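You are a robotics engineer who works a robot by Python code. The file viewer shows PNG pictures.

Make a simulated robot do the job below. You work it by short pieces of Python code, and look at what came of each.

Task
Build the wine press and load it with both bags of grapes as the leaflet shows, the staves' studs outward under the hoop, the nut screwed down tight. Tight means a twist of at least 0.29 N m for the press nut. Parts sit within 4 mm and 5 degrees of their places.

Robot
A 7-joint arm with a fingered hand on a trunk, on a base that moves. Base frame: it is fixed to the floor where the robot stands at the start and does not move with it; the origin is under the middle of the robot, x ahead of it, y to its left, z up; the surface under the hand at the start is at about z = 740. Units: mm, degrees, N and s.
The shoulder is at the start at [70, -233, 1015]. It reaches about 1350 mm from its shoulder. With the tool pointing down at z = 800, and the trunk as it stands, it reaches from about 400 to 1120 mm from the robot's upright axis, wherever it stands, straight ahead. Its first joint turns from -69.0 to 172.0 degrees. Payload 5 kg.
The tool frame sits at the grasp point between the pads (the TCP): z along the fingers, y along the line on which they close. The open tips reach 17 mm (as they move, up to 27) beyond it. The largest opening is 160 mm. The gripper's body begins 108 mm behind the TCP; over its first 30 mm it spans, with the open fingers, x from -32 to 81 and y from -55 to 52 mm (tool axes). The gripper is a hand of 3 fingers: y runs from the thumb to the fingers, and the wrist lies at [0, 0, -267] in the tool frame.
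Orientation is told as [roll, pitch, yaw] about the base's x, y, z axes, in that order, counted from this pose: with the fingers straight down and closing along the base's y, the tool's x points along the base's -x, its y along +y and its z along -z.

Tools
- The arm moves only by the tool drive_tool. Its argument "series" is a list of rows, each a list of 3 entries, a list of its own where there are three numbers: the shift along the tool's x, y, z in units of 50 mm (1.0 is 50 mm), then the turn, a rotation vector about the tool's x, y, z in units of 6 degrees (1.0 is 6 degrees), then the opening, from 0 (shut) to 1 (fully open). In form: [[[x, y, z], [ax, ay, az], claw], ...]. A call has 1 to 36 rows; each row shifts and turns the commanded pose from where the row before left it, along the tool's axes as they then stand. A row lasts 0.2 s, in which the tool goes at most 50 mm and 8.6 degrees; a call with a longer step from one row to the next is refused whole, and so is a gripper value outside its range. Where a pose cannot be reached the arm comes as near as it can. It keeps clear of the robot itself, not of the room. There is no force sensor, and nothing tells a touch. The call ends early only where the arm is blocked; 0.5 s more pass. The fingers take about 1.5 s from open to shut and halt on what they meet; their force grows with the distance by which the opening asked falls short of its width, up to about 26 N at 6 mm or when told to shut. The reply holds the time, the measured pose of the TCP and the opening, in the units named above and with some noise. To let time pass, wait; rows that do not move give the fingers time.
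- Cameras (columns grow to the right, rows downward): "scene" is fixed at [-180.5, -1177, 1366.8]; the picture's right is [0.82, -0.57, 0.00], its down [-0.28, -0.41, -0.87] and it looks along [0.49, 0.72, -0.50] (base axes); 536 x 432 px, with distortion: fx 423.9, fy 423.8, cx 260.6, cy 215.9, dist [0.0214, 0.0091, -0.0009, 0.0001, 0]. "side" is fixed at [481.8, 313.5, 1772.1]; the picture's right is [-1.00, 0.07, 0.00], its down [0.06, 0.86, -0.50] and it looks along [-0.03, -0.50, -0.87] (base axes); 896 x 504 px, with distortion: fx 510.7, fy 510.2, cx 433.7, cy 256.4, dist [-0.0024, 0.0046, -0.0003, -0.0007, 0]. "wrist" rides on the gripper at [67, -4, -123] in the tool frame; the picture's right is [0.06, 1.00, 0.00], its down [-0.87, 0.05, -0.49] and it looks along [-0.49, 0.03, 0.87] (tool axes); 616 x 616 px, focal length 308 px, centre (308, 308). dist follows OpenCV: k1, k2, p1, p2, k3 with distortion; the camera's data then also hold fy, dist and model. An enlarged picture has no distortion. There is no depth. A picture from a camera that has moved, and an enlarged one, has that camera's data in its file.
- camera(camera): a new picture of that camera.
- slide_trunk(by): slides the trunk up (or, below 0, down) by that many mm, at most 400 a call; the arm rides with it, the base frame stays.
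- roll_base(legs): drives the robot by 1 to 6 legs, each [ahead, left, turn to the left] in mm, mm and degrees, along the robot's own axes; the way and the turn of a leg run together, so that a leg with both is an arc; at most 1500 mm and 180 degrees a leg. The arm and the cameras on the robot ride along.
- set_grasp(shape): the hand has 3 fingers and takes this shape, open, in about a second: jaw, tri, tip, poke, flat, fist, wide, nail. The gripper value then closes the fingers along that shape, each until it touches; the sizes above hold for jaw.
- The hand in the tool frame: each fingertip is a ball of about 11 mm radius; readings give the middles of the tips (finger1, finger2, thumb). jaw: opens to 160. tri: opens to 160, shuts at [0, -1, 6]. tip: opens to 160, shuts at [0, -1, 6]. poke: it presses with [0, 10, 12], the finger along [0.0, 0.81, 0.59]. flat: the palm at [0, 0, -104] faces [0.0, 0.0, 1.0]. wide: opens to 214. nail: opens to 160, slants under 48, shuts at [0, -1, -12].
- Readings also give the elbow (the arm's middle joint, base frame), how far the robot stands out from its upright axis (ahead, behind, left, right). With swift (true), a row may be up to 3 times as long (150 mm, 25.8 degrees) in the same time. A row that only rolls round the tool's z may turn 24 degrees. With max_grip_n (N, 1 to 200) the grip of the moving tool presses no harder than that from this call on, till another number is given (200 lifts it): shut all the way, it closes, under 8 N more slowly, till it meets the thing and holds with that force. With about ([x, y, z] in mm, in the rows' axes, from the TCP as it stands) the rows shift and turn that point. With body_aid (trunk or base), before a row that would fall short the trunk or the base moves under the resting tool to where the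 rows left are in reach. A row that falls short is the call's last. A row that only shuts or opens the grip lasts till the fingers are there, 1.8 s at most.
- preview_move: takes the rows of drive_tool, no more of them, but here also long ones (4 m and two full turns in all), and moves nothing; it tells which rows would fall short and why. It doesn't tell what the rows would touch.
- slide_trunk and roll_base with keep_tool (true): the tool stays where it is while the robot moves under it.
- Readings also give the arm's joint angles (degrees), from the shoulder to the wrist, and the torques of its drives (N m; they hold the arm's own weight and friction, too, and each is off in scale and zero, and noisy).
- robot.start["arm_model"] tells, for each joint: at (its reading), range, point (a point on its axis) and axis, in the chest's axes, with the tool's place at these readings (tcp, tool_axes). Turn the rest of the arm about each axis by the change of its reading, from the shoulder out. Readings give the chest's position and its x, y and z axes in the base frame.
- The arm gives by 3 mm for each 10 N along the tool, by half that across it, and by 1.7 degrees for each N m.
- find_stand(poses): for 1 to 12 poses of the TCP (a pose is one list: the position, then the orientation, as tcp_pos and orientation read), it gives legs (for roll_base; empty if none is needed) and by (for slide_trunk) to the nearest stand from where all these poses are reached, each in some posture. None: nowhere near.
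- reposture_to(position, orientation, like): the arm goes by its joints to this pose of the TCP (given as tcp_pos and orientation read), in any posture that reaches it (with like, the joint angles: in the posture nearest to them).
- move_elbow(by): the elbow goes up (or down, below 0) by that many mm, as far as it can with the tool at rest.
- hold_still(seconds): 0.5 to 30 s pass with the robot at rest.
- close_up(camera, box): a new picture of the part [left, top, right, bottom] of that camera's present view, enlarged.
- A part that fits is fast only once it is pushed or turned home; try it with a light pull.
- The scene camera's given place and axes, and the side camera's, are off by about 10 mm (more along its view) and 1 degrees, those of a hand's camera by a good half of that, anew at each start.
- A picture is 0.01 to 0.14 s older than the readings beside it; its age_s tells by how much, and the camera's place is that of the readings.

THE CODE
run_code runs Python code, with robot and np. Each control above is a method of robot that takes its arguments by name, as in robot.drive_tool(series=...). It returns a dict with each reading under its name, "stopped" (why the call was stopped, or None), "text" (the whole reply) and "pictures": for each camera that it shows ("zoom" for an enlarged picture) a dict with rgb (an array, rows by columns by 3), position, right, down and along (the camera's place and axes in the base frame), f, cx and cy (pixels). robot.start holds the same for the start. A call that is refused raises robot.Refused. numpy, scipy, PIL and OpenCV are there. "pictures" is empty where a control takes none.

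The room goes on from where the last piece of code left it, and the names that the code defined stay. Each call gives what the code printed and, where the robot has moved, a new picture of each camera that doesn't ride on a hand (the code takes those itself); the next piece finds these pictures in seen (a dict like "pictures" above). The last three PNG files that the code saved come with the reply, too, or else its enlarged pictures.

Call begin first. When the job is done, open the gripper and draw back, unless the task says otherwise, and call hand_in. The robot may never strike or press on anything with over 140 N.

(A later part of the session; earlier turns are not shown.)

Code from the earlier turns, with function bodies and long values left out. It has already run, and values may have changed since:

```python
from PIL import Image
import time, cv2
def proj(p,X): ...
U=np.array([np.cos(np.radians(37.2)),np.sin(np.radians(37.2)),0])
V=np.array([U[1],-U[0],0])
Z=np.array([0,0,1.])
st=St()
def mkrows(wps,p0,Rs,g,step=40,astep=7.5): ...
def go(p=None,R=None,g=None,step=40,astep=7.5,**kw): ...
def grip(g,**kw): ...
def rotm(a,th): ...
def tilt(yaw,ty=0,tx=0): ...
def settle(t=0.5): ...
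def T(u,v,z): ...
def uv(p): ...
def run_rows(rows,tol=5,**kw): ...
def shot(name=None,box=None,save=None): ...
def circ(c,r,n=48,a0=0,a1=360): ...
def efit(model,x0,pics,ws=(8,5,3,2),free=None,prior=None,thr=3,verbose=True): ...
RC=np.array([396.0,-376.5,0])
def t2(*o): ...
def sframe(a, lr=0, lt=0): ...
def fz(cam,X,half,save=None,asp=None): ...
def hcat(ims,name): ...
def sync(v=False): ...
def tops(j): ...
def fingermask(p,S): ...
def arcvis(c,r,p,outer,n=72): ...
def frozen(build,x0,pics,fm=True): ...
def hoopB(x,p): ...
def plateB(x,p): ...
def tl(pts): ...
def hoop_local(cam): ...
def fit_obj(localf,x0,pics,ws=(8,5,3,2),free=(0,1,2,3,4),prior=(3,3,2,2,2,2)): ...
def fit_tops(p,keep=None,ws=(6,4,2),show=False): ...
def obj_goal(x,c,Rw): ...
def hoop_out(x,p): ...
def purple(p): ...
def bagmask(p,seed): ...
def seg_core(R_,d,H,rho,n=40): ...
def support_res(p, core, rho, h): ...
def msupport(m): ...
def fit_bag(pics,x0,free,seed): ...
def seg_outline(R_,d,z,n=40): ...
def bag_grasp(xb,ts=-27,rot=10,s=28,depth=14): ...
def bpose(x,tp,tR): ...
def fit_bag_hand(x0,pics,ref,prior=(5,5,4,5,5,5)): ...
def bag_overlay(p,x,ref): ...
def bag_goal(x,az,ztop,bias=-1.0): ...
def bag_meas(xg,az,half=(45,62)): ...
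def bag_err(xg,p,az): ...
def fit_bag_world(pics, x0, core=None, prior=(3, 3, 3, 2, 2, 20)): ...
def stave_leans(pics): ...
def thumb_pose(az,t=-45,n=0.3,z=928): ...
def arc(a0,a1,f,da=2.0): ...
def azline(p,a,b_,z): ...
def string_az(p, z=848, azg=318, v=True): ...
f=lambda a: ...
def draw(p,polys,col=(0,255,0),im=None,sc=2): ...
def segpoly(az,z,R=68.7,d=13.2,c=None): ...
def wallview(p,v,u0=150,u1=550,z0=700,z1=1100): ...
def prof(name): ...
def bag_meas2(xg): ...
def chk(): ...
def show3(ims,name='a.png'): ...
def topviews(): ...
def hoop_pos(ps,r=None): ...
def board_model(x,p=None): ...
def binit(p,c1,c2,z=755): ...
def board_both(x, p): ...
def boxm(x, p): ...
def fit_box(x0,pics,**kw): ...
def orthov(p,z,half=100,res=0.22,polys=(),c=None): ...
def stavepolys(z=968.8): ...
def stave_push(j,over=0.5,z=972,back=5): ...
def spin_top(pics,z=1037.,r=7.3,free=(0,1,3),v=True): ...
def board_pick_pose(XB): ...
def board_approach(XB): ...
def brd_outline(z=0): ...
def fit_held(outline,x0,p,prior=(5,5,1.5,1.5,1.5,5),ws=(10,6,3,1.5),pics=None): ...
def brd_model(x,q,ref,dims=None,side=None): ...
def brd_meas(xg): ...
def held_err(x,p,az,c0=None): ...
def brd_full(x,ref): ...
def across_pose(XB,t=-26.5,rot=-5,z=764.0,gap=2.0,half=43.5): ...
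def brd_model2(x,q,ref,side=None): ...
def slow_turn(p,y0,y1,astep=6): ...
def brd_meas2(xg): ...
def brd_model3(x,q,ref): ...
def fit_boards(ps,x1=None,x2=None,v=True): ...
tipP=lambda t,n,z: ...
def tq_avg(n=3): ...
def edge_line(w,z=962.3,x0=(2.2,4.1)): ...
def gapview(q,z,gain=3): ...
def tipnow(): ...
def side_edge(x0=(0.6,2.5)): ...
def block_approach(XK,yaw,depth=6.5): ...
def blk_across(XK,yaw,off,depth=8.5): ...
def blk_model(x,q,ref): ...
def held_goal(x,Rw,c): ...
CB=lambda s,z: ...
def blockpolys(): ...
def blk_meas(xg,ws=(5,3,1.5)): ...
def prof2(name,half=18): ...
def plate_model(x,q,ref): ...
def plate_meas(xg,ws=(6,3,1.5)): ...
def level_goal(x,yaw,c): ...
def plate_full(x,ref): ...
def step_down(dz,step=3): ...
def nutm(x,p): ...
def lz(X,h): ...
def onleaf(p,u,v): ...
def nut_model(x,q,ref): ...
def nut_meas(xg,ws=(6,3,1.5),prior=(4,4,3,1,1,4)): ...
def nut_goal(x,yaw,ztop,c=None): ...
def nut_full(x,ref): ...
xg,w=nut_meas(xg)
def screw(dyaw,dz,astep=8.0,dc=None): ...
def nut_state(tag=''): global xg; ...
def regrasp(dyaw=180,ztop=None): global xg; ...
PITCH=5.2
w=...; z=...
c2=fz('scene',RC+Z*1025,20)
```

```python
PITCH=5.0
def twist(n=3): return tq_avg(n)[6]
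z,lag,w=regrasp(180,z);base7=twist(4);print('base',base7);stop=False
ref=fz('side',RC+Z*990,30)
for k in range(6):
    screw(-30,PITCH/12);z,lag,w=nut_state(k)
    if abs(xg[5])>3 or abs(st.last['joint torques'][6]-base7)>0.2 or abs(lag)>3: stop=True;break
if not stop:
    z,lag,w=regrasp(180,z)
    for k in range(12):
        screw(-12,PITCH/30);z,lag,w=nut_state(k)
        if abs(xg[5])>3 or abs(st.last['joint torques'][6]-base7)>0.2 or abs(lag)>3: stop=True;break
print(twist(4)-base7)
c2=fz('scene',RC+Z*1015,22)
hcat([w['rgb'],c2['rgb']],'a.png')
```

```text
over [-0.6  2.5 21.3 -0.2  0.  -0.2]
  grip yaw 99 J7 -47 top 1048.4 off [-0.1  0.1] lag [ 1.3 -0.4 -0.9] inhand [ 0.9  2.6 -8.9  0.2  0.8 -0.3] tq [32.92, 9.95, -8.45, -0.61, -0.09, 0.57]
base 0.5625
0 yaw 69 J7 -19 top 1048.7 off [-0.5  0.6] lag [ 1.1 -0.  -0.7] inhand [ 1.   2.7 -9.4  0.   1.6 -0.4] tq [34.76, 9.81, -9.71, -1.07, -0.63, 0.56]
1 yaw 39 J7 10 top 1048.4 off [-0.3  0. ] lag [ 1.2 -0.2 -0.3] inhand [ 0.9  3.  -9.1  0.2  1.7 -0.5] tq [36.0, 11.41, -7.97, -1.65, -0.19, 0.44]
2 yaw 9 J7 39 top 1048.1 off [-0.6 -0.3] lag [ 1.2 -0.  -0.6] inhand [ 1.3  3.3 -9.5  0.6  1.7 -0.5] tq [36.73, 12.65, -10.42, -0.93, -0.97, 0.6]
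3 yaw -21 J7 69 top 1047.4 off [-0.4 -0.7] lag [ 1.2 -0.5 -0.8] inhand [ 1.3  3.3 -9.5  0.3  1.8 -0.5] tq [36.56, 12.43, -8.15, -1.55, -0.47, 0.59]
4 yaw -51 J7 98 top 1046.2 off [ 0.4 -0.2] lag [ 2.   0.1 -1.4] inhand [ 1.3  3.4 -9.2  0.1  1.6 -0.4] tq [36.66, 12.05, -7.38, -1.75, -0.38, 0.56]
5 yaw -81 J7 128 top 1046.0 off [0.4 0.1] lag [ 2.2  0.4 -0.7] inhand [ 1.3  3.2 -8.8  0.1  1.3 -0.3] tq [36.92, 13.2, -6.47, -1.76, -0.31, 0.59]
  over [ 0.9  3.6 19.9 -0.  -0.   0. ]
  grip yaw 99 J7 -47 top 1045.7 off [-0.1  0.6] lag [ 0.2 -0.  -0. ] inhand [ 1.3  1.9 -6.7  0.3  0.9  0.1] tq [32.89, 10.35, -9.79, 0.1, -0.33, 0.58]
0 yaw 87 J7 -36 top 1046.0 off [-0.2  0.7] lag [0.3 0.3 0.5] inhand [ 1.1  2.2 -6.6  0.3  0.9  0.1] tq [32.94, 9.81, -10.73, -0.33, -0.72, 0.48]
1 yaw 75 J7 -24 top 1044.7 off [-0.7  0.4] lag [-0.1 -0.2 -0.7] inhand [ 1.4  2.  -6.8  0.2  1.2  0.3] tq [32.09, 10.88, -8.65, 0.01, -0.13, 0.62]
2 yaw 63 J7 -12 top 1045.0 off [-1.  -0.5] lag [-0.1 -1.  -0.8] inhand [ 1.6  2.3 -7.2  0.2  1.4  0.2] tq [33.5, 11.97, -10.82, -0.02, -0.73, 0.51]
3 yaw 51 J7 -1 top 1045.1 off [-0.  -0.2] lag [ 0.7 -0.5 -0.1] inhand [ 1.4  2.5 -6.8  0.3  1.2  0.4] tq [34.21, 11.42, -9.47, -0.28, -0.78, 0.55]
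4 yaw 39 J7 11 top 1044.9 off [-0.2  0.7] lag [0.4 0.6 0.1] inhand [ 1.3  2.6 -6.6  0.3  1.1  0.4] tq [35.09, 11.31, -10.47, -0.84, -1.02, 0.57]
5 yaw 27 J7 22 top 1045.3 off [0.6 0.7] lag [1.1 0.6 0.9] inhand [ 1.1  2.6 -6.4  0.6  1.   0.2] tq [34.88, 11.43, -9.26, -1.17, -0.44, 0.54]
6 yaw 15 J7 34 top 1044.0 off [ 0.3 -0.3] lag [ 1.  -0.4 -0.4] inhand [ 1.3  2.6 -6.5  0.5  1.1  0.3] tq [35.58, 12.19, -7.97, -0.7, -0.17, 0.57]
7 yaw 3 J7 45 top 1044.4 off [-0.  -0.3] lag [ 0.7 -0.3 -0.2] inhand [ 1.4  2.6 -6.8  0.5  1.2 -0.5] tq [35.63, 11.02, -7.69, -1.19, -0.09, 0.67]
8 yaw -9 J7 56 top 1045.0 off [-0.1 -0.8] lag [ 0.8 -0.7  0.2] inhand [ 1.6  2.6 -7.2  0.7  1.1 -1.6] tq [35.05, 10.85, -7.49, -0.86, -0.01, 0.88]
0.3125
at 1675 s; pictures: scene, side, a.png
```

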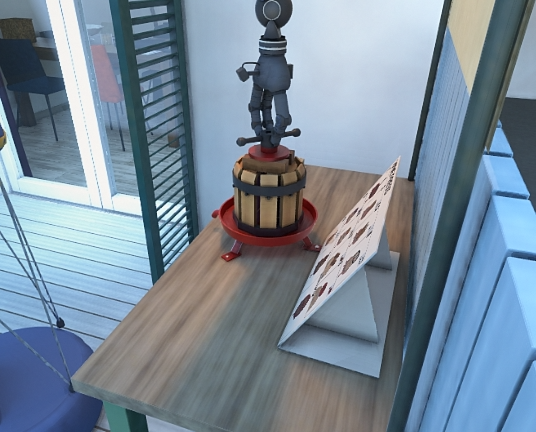

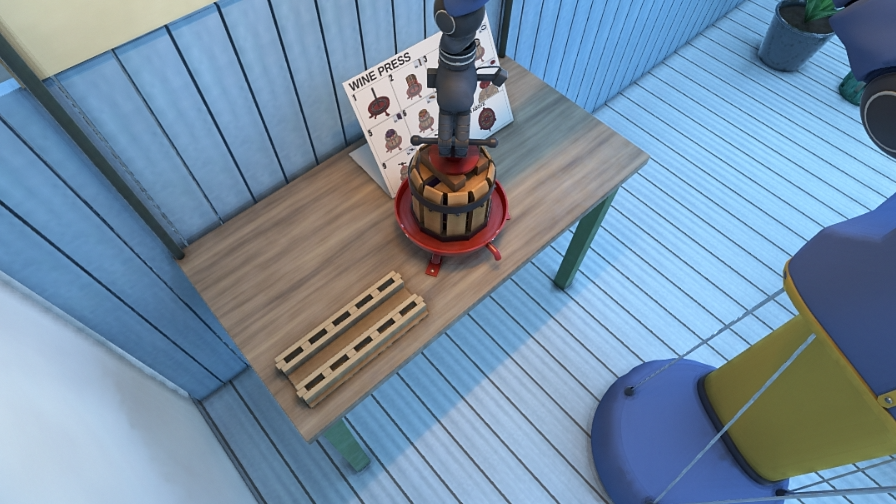

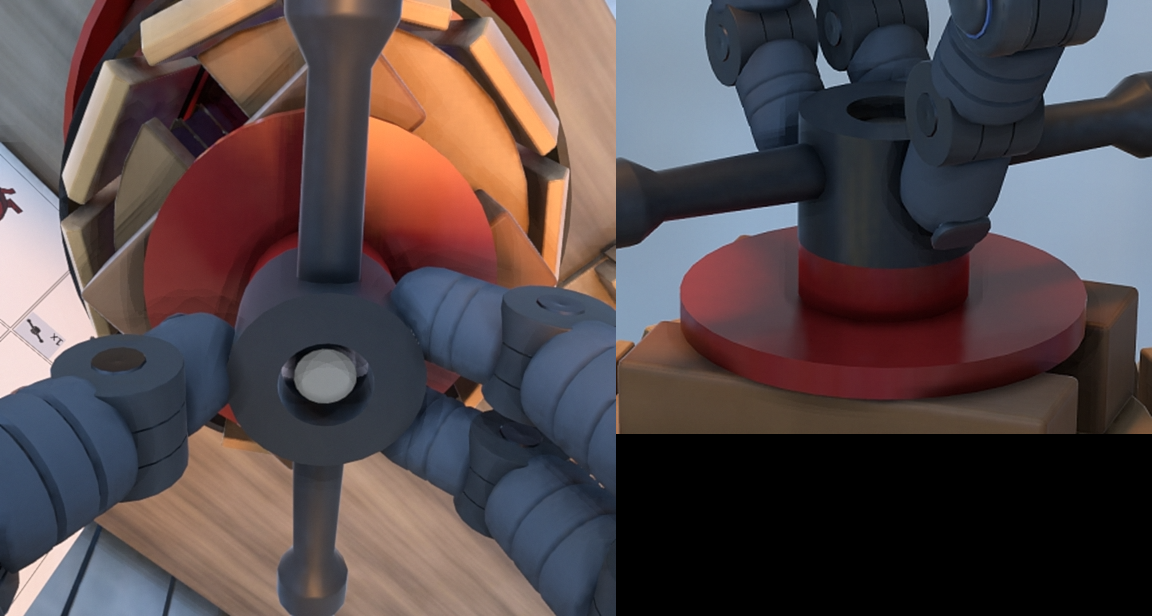

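```python
for k in range(8):
    screw(-4,PITCH/90*0.7,astep=2);z,lag,w=nut_state(k);tw=twist(4)-base7;print('   twist %.3f  handle yaw %.1f'%(tw,st.yaw-xg[5]),st.last['orientation'])
    if tw>0.47 or abs(xg[5])>12: break
c1=fz('side',RC+Z*990,30)
hcat([ref['rgb'],c1['rgb']],'a.png')
```

```text
0 yaw -13 J7 60 top 1044.2 off [0.3 0.3] lag [1.  0.1 0.1] inhand [ 1.1  2.5 -6.6  0.6  1.  -2.3] tq [34.28, 11.02, -7.42, -1.24, -0.2, 0.92]
   twist 0.405  handle yaw -10.4 [0.4, -0.2, -11.9]
1 yaw -17 J7 65 top 1044.0 off [0.4 0.2] lag [ 0.2 -1.6  0.7] inhand [-0.6  2.3 -5.9  0.5 -0.  -2.4] tq [36.02, 11.86, -10.01, -1.01, -1.41, 0.82]
   twist 0.253  handle yaw -14.3 [0.6, -0.1, -16.4]
2 yaw -21 J7 68 top 1043.2 off [ 0.6 -0.5] lag [ 0.1 -3.  -0.4] inhand [-1.4  2.1 -6.1  0.2 -0.1 -0.9] tq [36.6, 11.69, -11.39, -1.27, -1.89, 0.91]
   twist 0.360  handle yaw -19.9 [0.2, 0.1, -20.2]
3 yaw -25 J7 72 top 1043.9 off [0.2 0.5] lag [-0.5 -2.7  0.7] inhand [-2.2  2.  -5.8  0.2 -0.3 -0.2] tq [37.91, 12.15, -13.03, -1.15, -2.6, 1.07]
   twist 0.462  handle yaw -24.6 [0.4, 0.1, -23.9]
4 yaw -29 J7 76 top 1043.5 off [0.3 1.1] lag [-0.4 -2.4  0.4] inhand [-2.4  1.9 -5.8  0.2 -0.4 -0.1] tq [37.09, 12.63, -13.19, -0.87, -2.94, 1.1]
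   twist 0.470  handle yaw -28.7 [0.5, 0.1, -27.9]
5 yaw -33 J7 80 top 1044.1 off [0.6 0.7] lag [-0.  -3.1  0.7] inhand [-2.6  1.7 -6.   0.  -0.4 -0. ] tq [36.37, 11.64, -13.41, -1.15, -2.94, 1.07]
   twist 0.562  handle yaw -32.7 [0.3, 0.2, -32.0]
at 1695 s; pictures: scene, side, a.png
```

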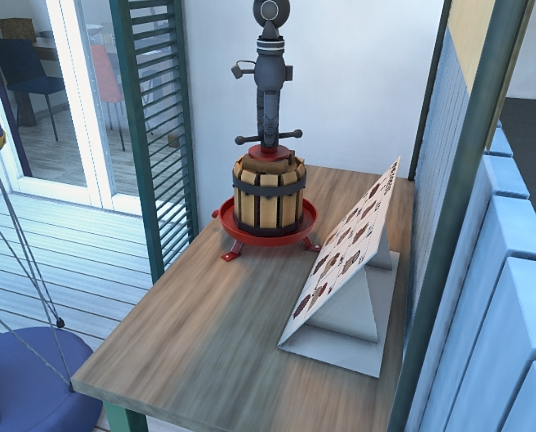

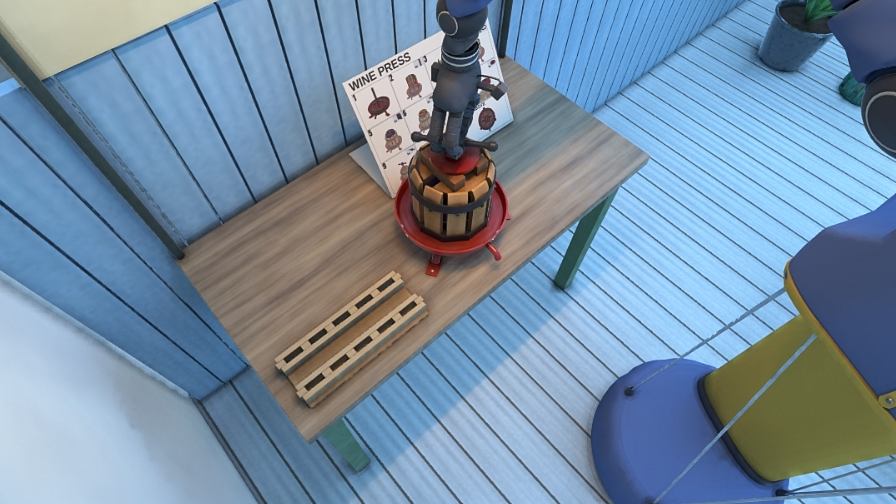

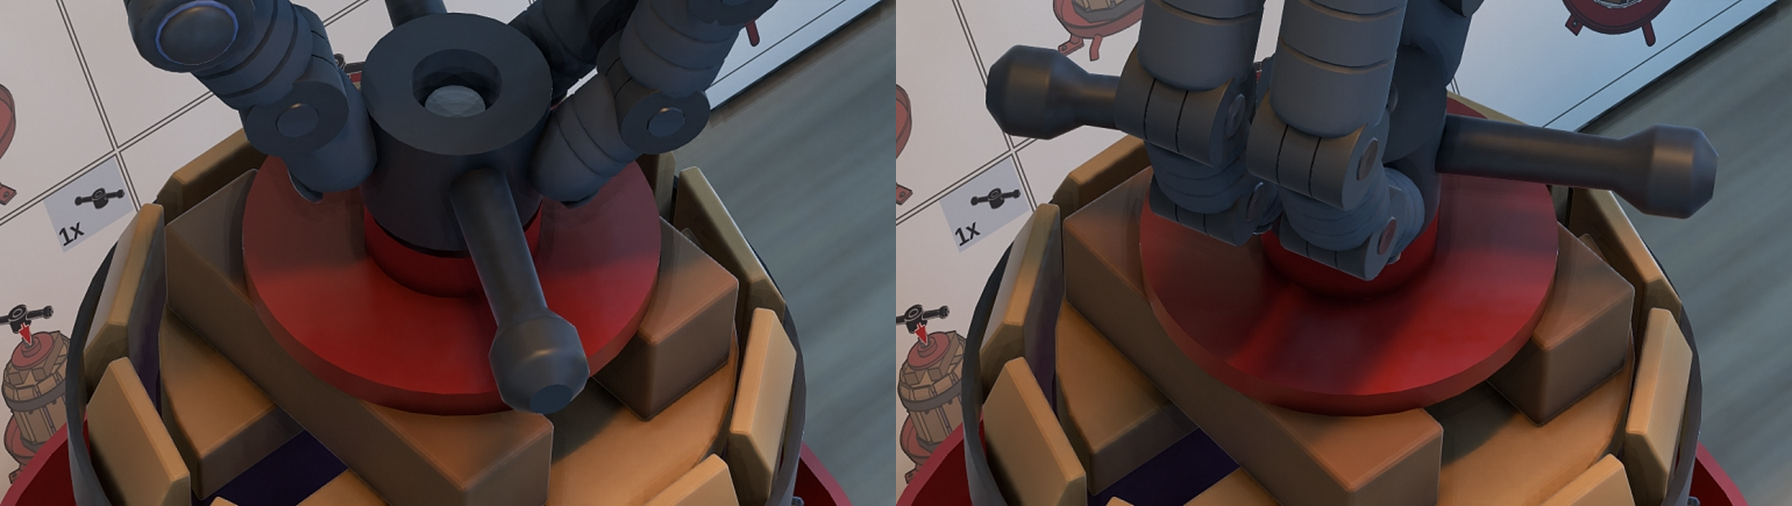

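```python
go(st.p-V*2.3);settle();print(twist(2)-base7,st.last['joint torques'])
grip(0.42);settle(1.0);w=shot(None,[150,120,470,440]);x=efit(lambda x,q:nut_model(x,q,w),[0,2,-6,0,0,0.5],[w],ws=(10,6,3,1.5),prior=(4,4,3,1,1,4));print(held_err(x,w,127.05),st.yaw-x[5],twist(3)-base7)
go(st.p+Z*30,step=15);go(np.r_[st.p[:2],1140],g=1.0)
ps=topviews()
hcat([orthov(q,989.5,polys=blockpolys()+[circ(RC,50,73,0,365)]) for q in ps],'a.png')
hcat([orthov(q,944.8,polys=[circ(RC,92,73,0,365)]) for q in ps],'b.png')
hcat([orthov(q,961.5,polys=[segpoly(307.05,0,69.5,12.2),segpoly(127.05,0,69.5,12.2)]) for q in ps],'c.png')
```

```text
0.5175000000000001 [25.54, 36.02, 11.61, -9.9, -1.31, -1.27, 1.06]
fit [-2.23  2.01 -6.42 -0.03 -0.14 -1.71] n 56 med 0.14
(array([   1.14,   -0.46, 1043.88]), array([ 0.09, -0.25, 21.97])) -31.045953764147047 0.057499999999999996
at 1708 s; pictures: scene, side, a.png, b.png, c.png
```

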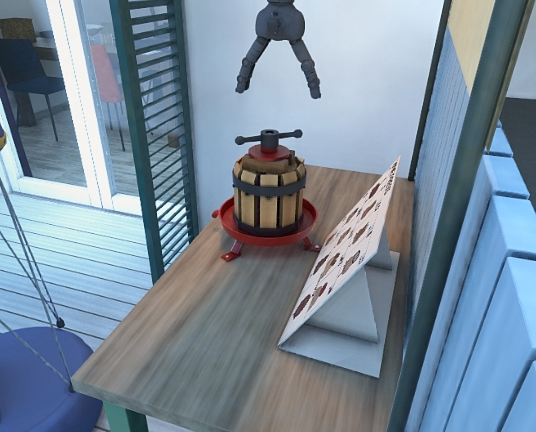

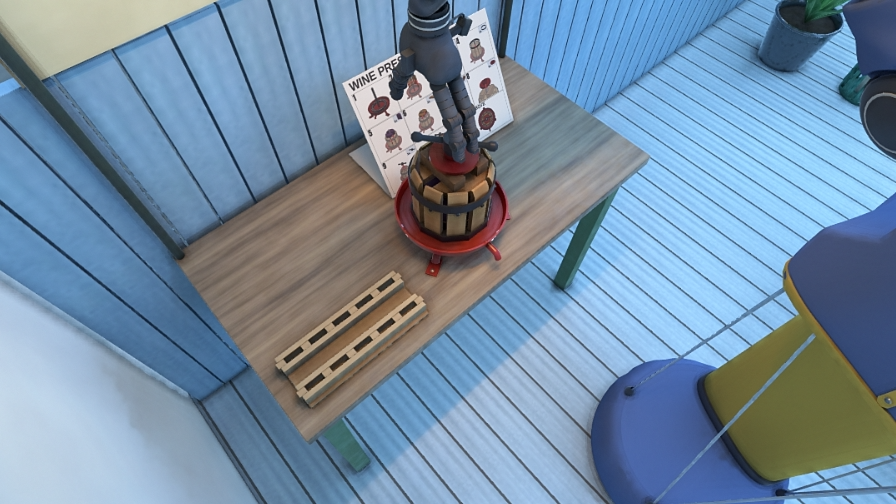

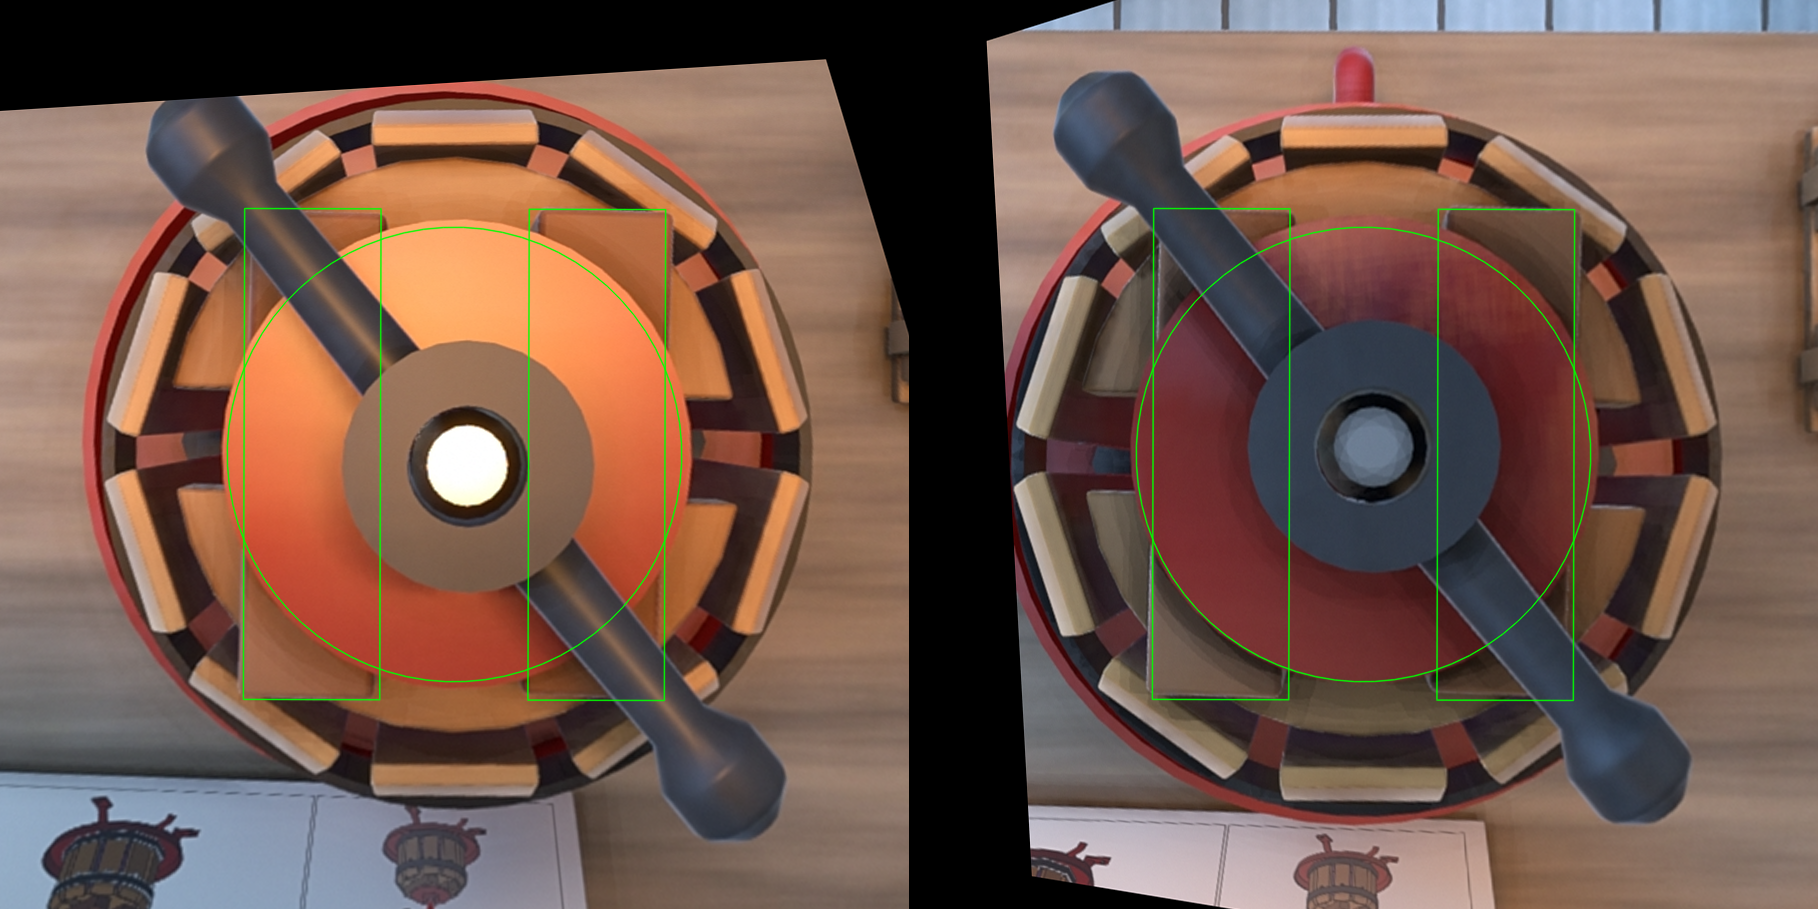

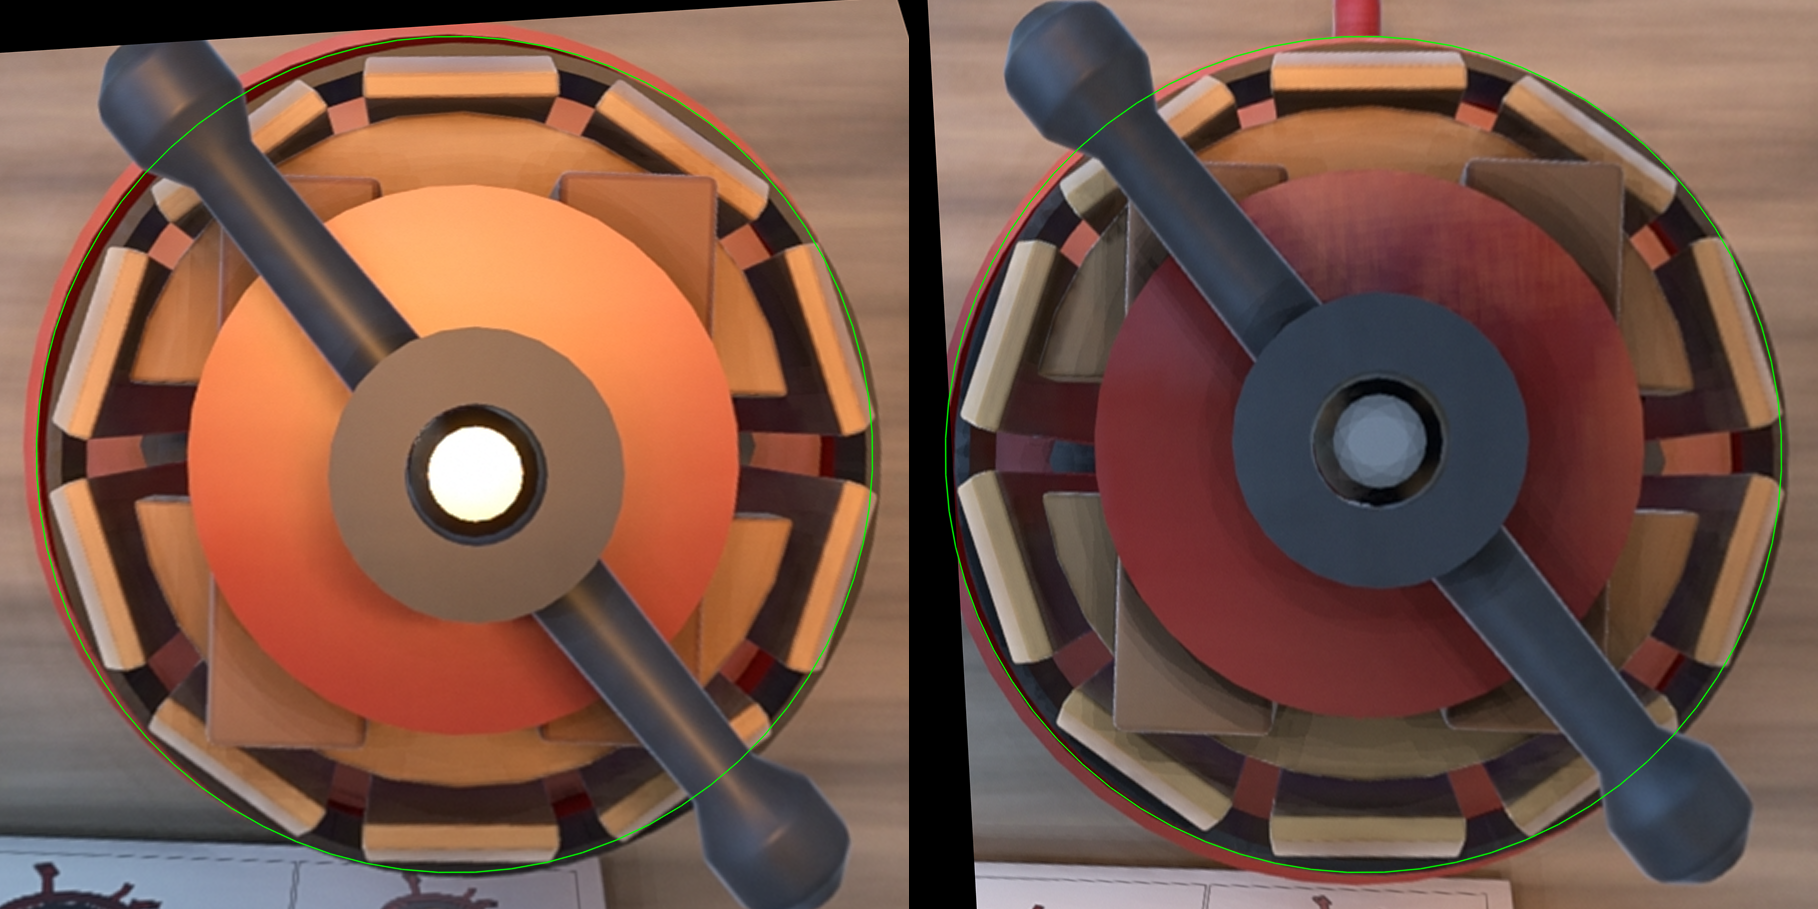

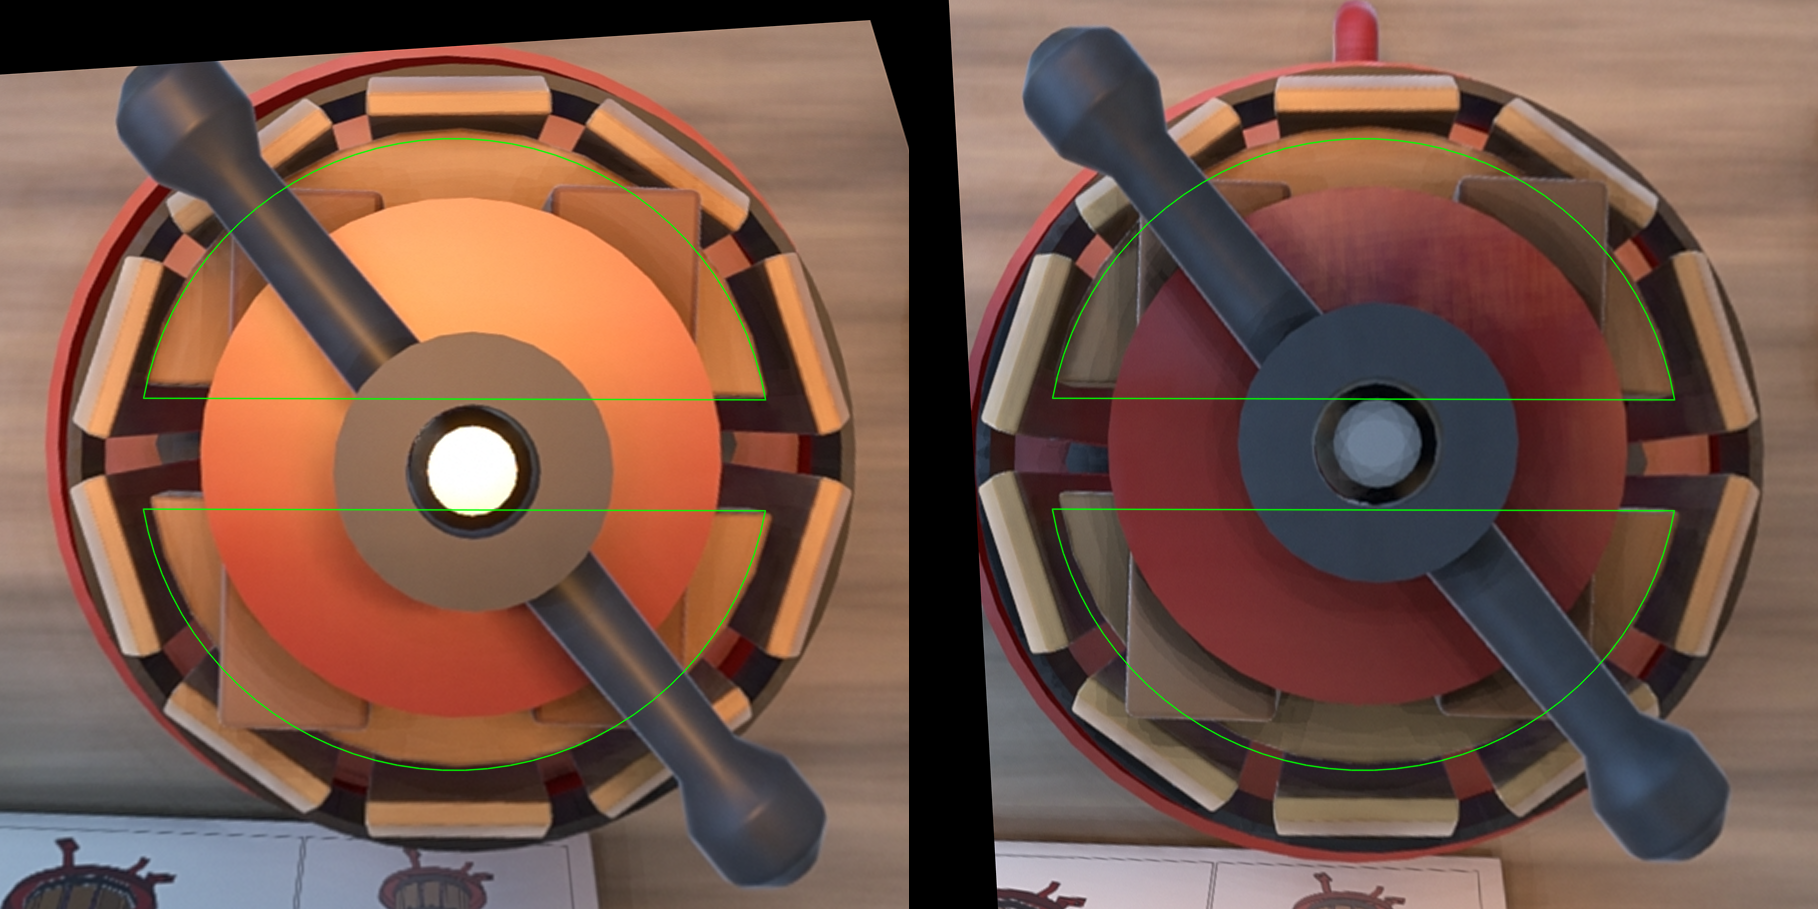

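```python
import inspect
q=shot(None,[230,20,410,290])
q0=shot(None)
hcat([q0['rgb'],q['rgb']],'a.png')
Image.fromarray(np.vstack([gapview(q,905),gapview(q,848)])).save('b.png')
print(q['position'],uv(q['position']))
```

```text
[ 394.88 -384.43 1246.95] [  82.1   544.96 1246.95]
at 1708 s; pictures: a.png, b.png
```

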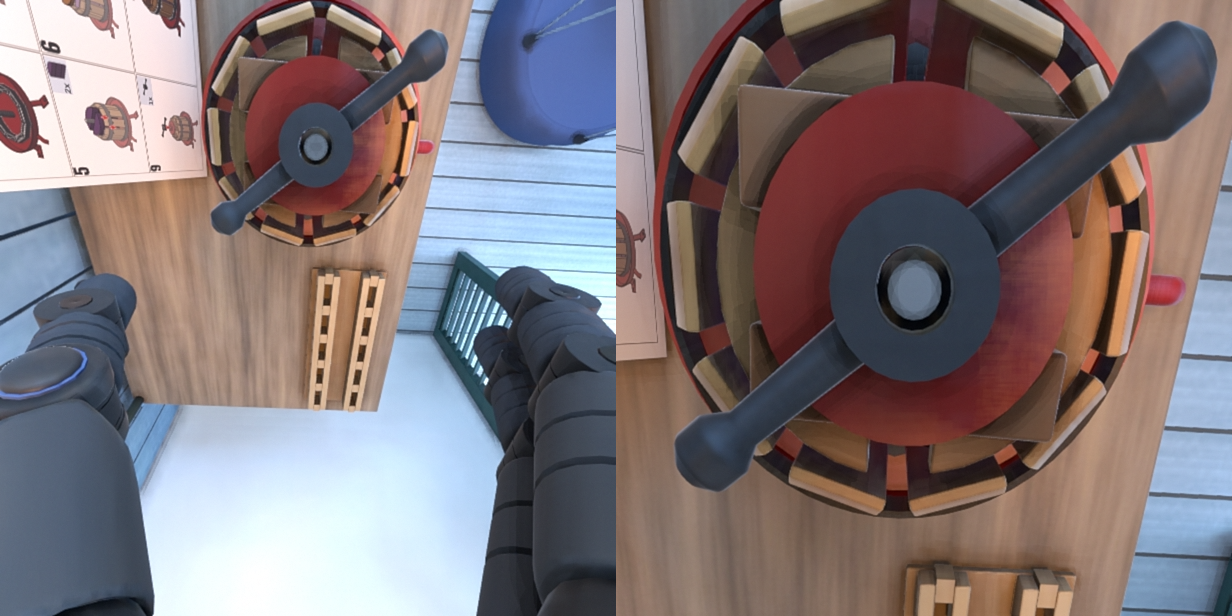

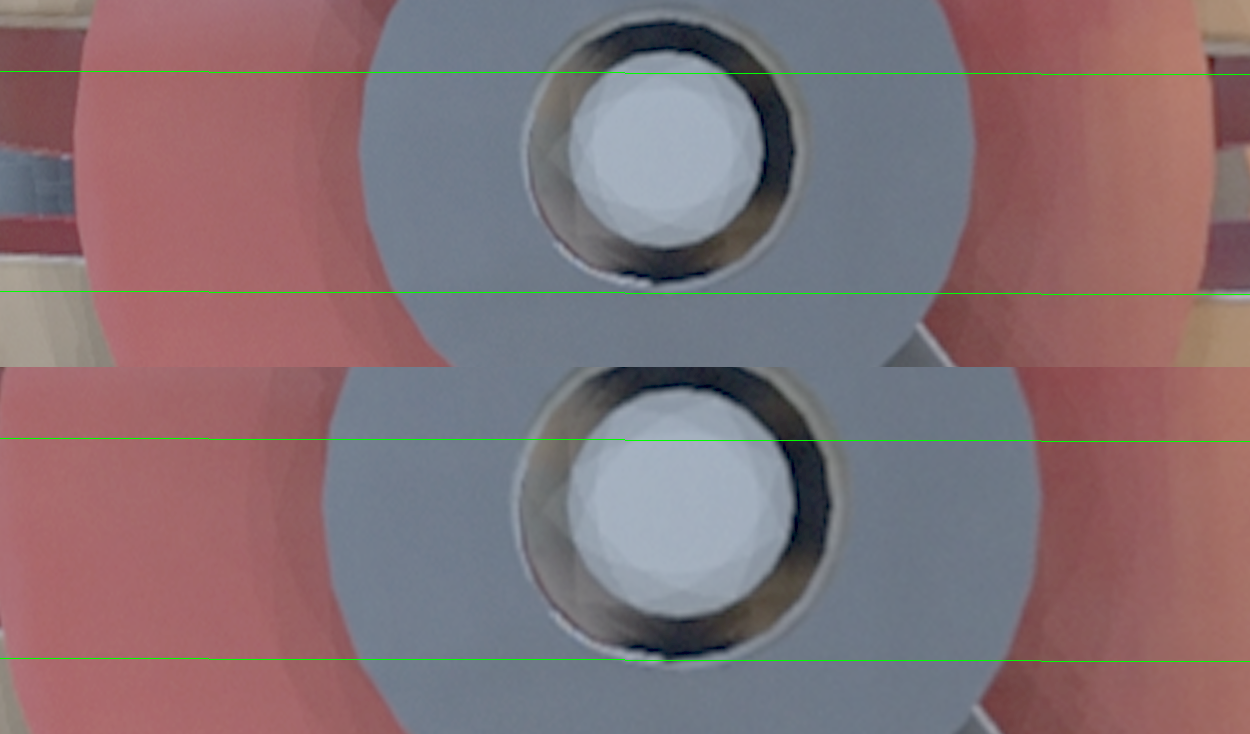

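```python
EV={}
for nm_,u_,v_ in (('p0',226,534),('p1',226,552),('p2',226,516),('m2',86,516),('m0',86,534),('m1',86,552)):
    go(T(u_,v_,1110));settle()
    EV[nm_]=shot(None,[250,50,370,220] if 0 else [228,55,388,215])
    print(nm_,uv(EV[nm_]['position']),EV[nm_]['rgb'].shape)
def gam(im,g=0.55): return (255*(im/255.)**g).astype(np.uint8)
hcat([gam(EV[k]['rgb']) for k in ('p2','p0','p1')],'a.png')
hcat([gam(EV[k]['rgb']) for k in ('m2','m0','m1')],'b.png')
```

```text
p0 [ 158.55  540.34 1226.23] (616, 616, 3)
p1 [ 158.16  558.49 1226.73] (616, 616, 3)
p2 [ 159.02  521.54 1226.59] (616, 616, 3)
m2 [  15.3   523.38 1226.58] (616, 616, 3)
m0 [  17.19  539.87 1226.07] (616, 616, 3)
m1 [  17.75  557.31 1226.91] (616, 616, 3)
at 1716 s; pictures: scene, side, a.png, b.png
```

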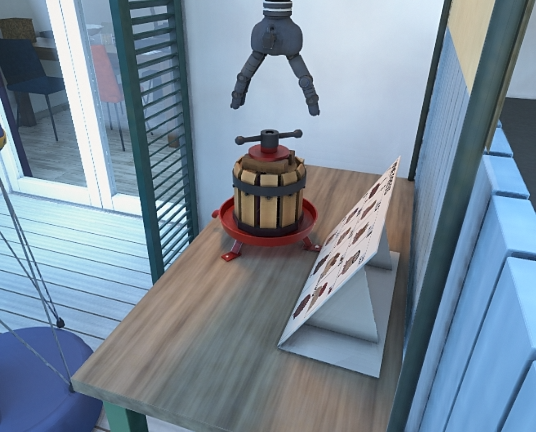

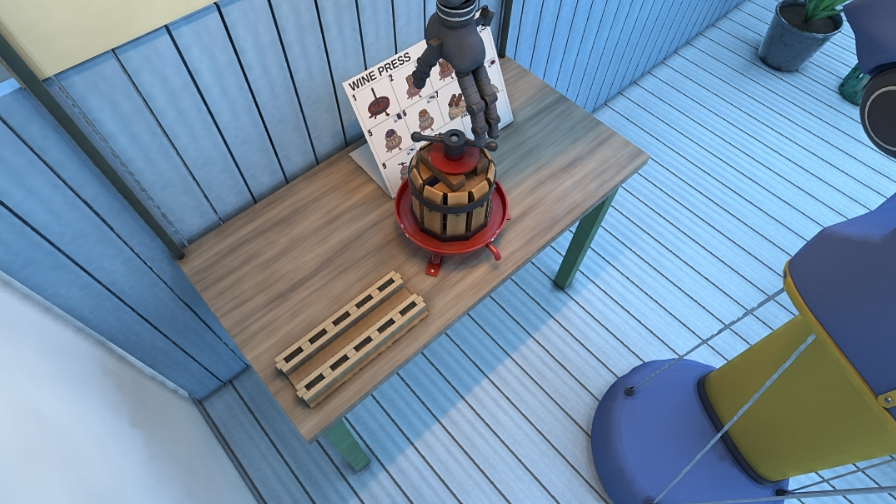

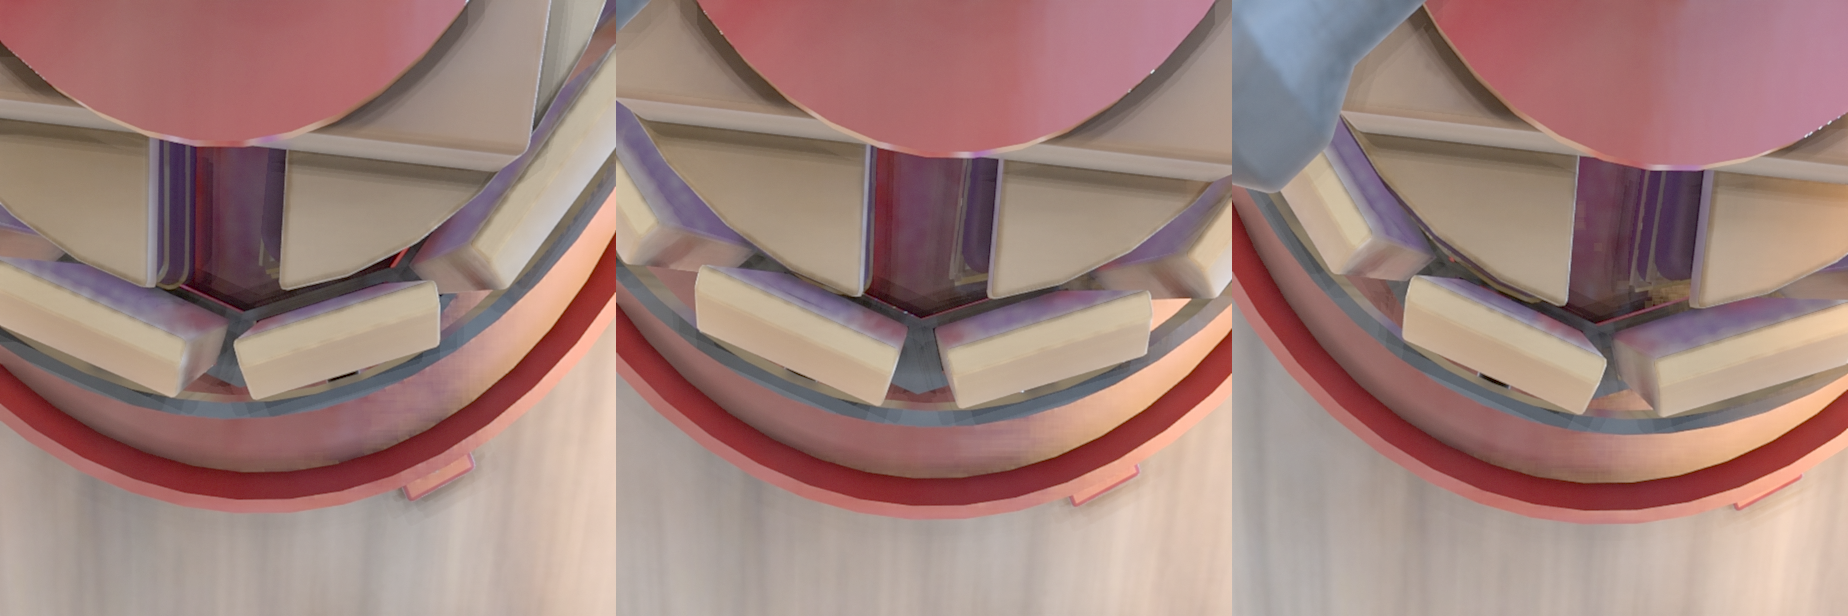

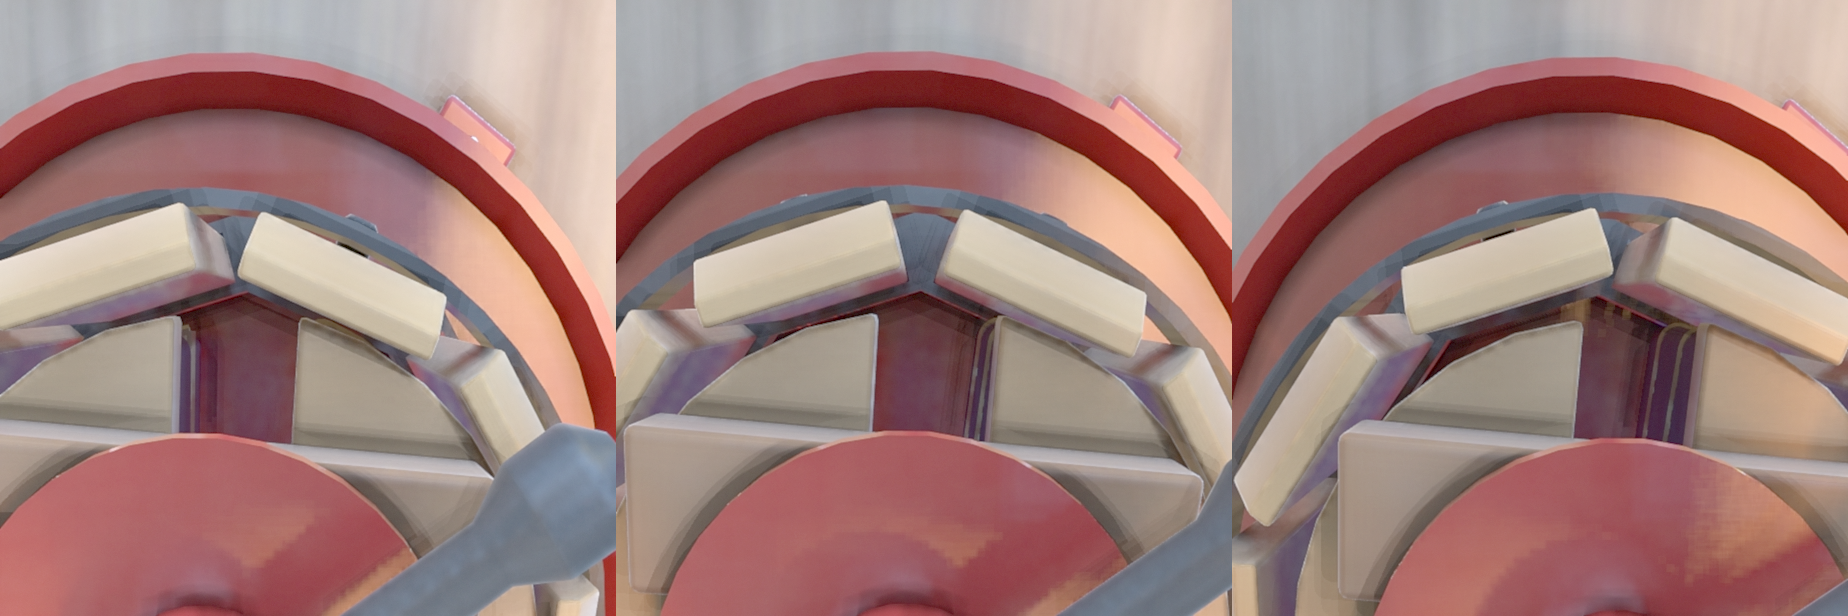

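```python
def endview(q,z,sg,res=0.06):
    us=np.arange(40,76,res)*sg; vs=np.arange(-24,24,res)
    uu,vv=np.meshgrid(us,vs,indexing='ij');P=RC+uu[...,None]*U+vv[...,None]*V+Z*z
    m=proj(q,P.reshape(-1,3)).reshape(*uu.shape,2).astype(np.float32);im=cv2.remap(q['rgb'],m[...,0],m[...,1],cv2.INTER_CUBIC)
    return im,us,vs
import matplotlib
```

```text
Traceback (most recent call last):
  File "code187", line 6, in <module>
    import matplotlib
ModuleNotFoundError: No module named 'matplotlib'
at 1716 s; pictures: none, as the robot has not moved
```

```python
def ev_im(q,z,sg,res=0.1):
    im,us,vs=endview(q,z,sg,res);im=gam(np.clip(im.astype(float)*2.0,0,255),0.7).copy()
    for v in range(-20,21,5):
        x=int((v+24)/res);cv2.line(im,(x,0),(x,14),(0,255,0),1);cv2.putText(im,str(v),(x-10,28),0,0.4,(0,255,0),1)
    for u in range(45,76,5):
        y=int((u-40)/res);cv2.line(im,(0,y),(10,y),(0,255,0),1);cv2.putText(im,str(u*sg),(12,y+4),0,0.4,(0,255,0),1)
    return im
rows_=[]
for z in (905,848):
    rows_.append(np.hstack([ev_im(EV['p1'],z,1),ev_im(EV['m1'],z,-1),ev_im(EV['p2'],z,1),ev_im(EV['m2'],z,-1)]))
for z in (905,848):
    rows_.append(np.hstack([ev_im(EV['p0'],z,1),ev_im(EV['m0'],z,-1)]*2))
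Image.fromarray(np.vstack(rows_)).save('a.png')
print(U,V,sframe(127.05))
```

```text
[0.8 0.6 0. ] [ 0.6 -0.8  0. ] [[ 0.8 -0.6  0. ]
 [ 0.6  0.8  0. ]
 [ 0.   0.   1. ]]
at 1716 s; pictures: a.png
```

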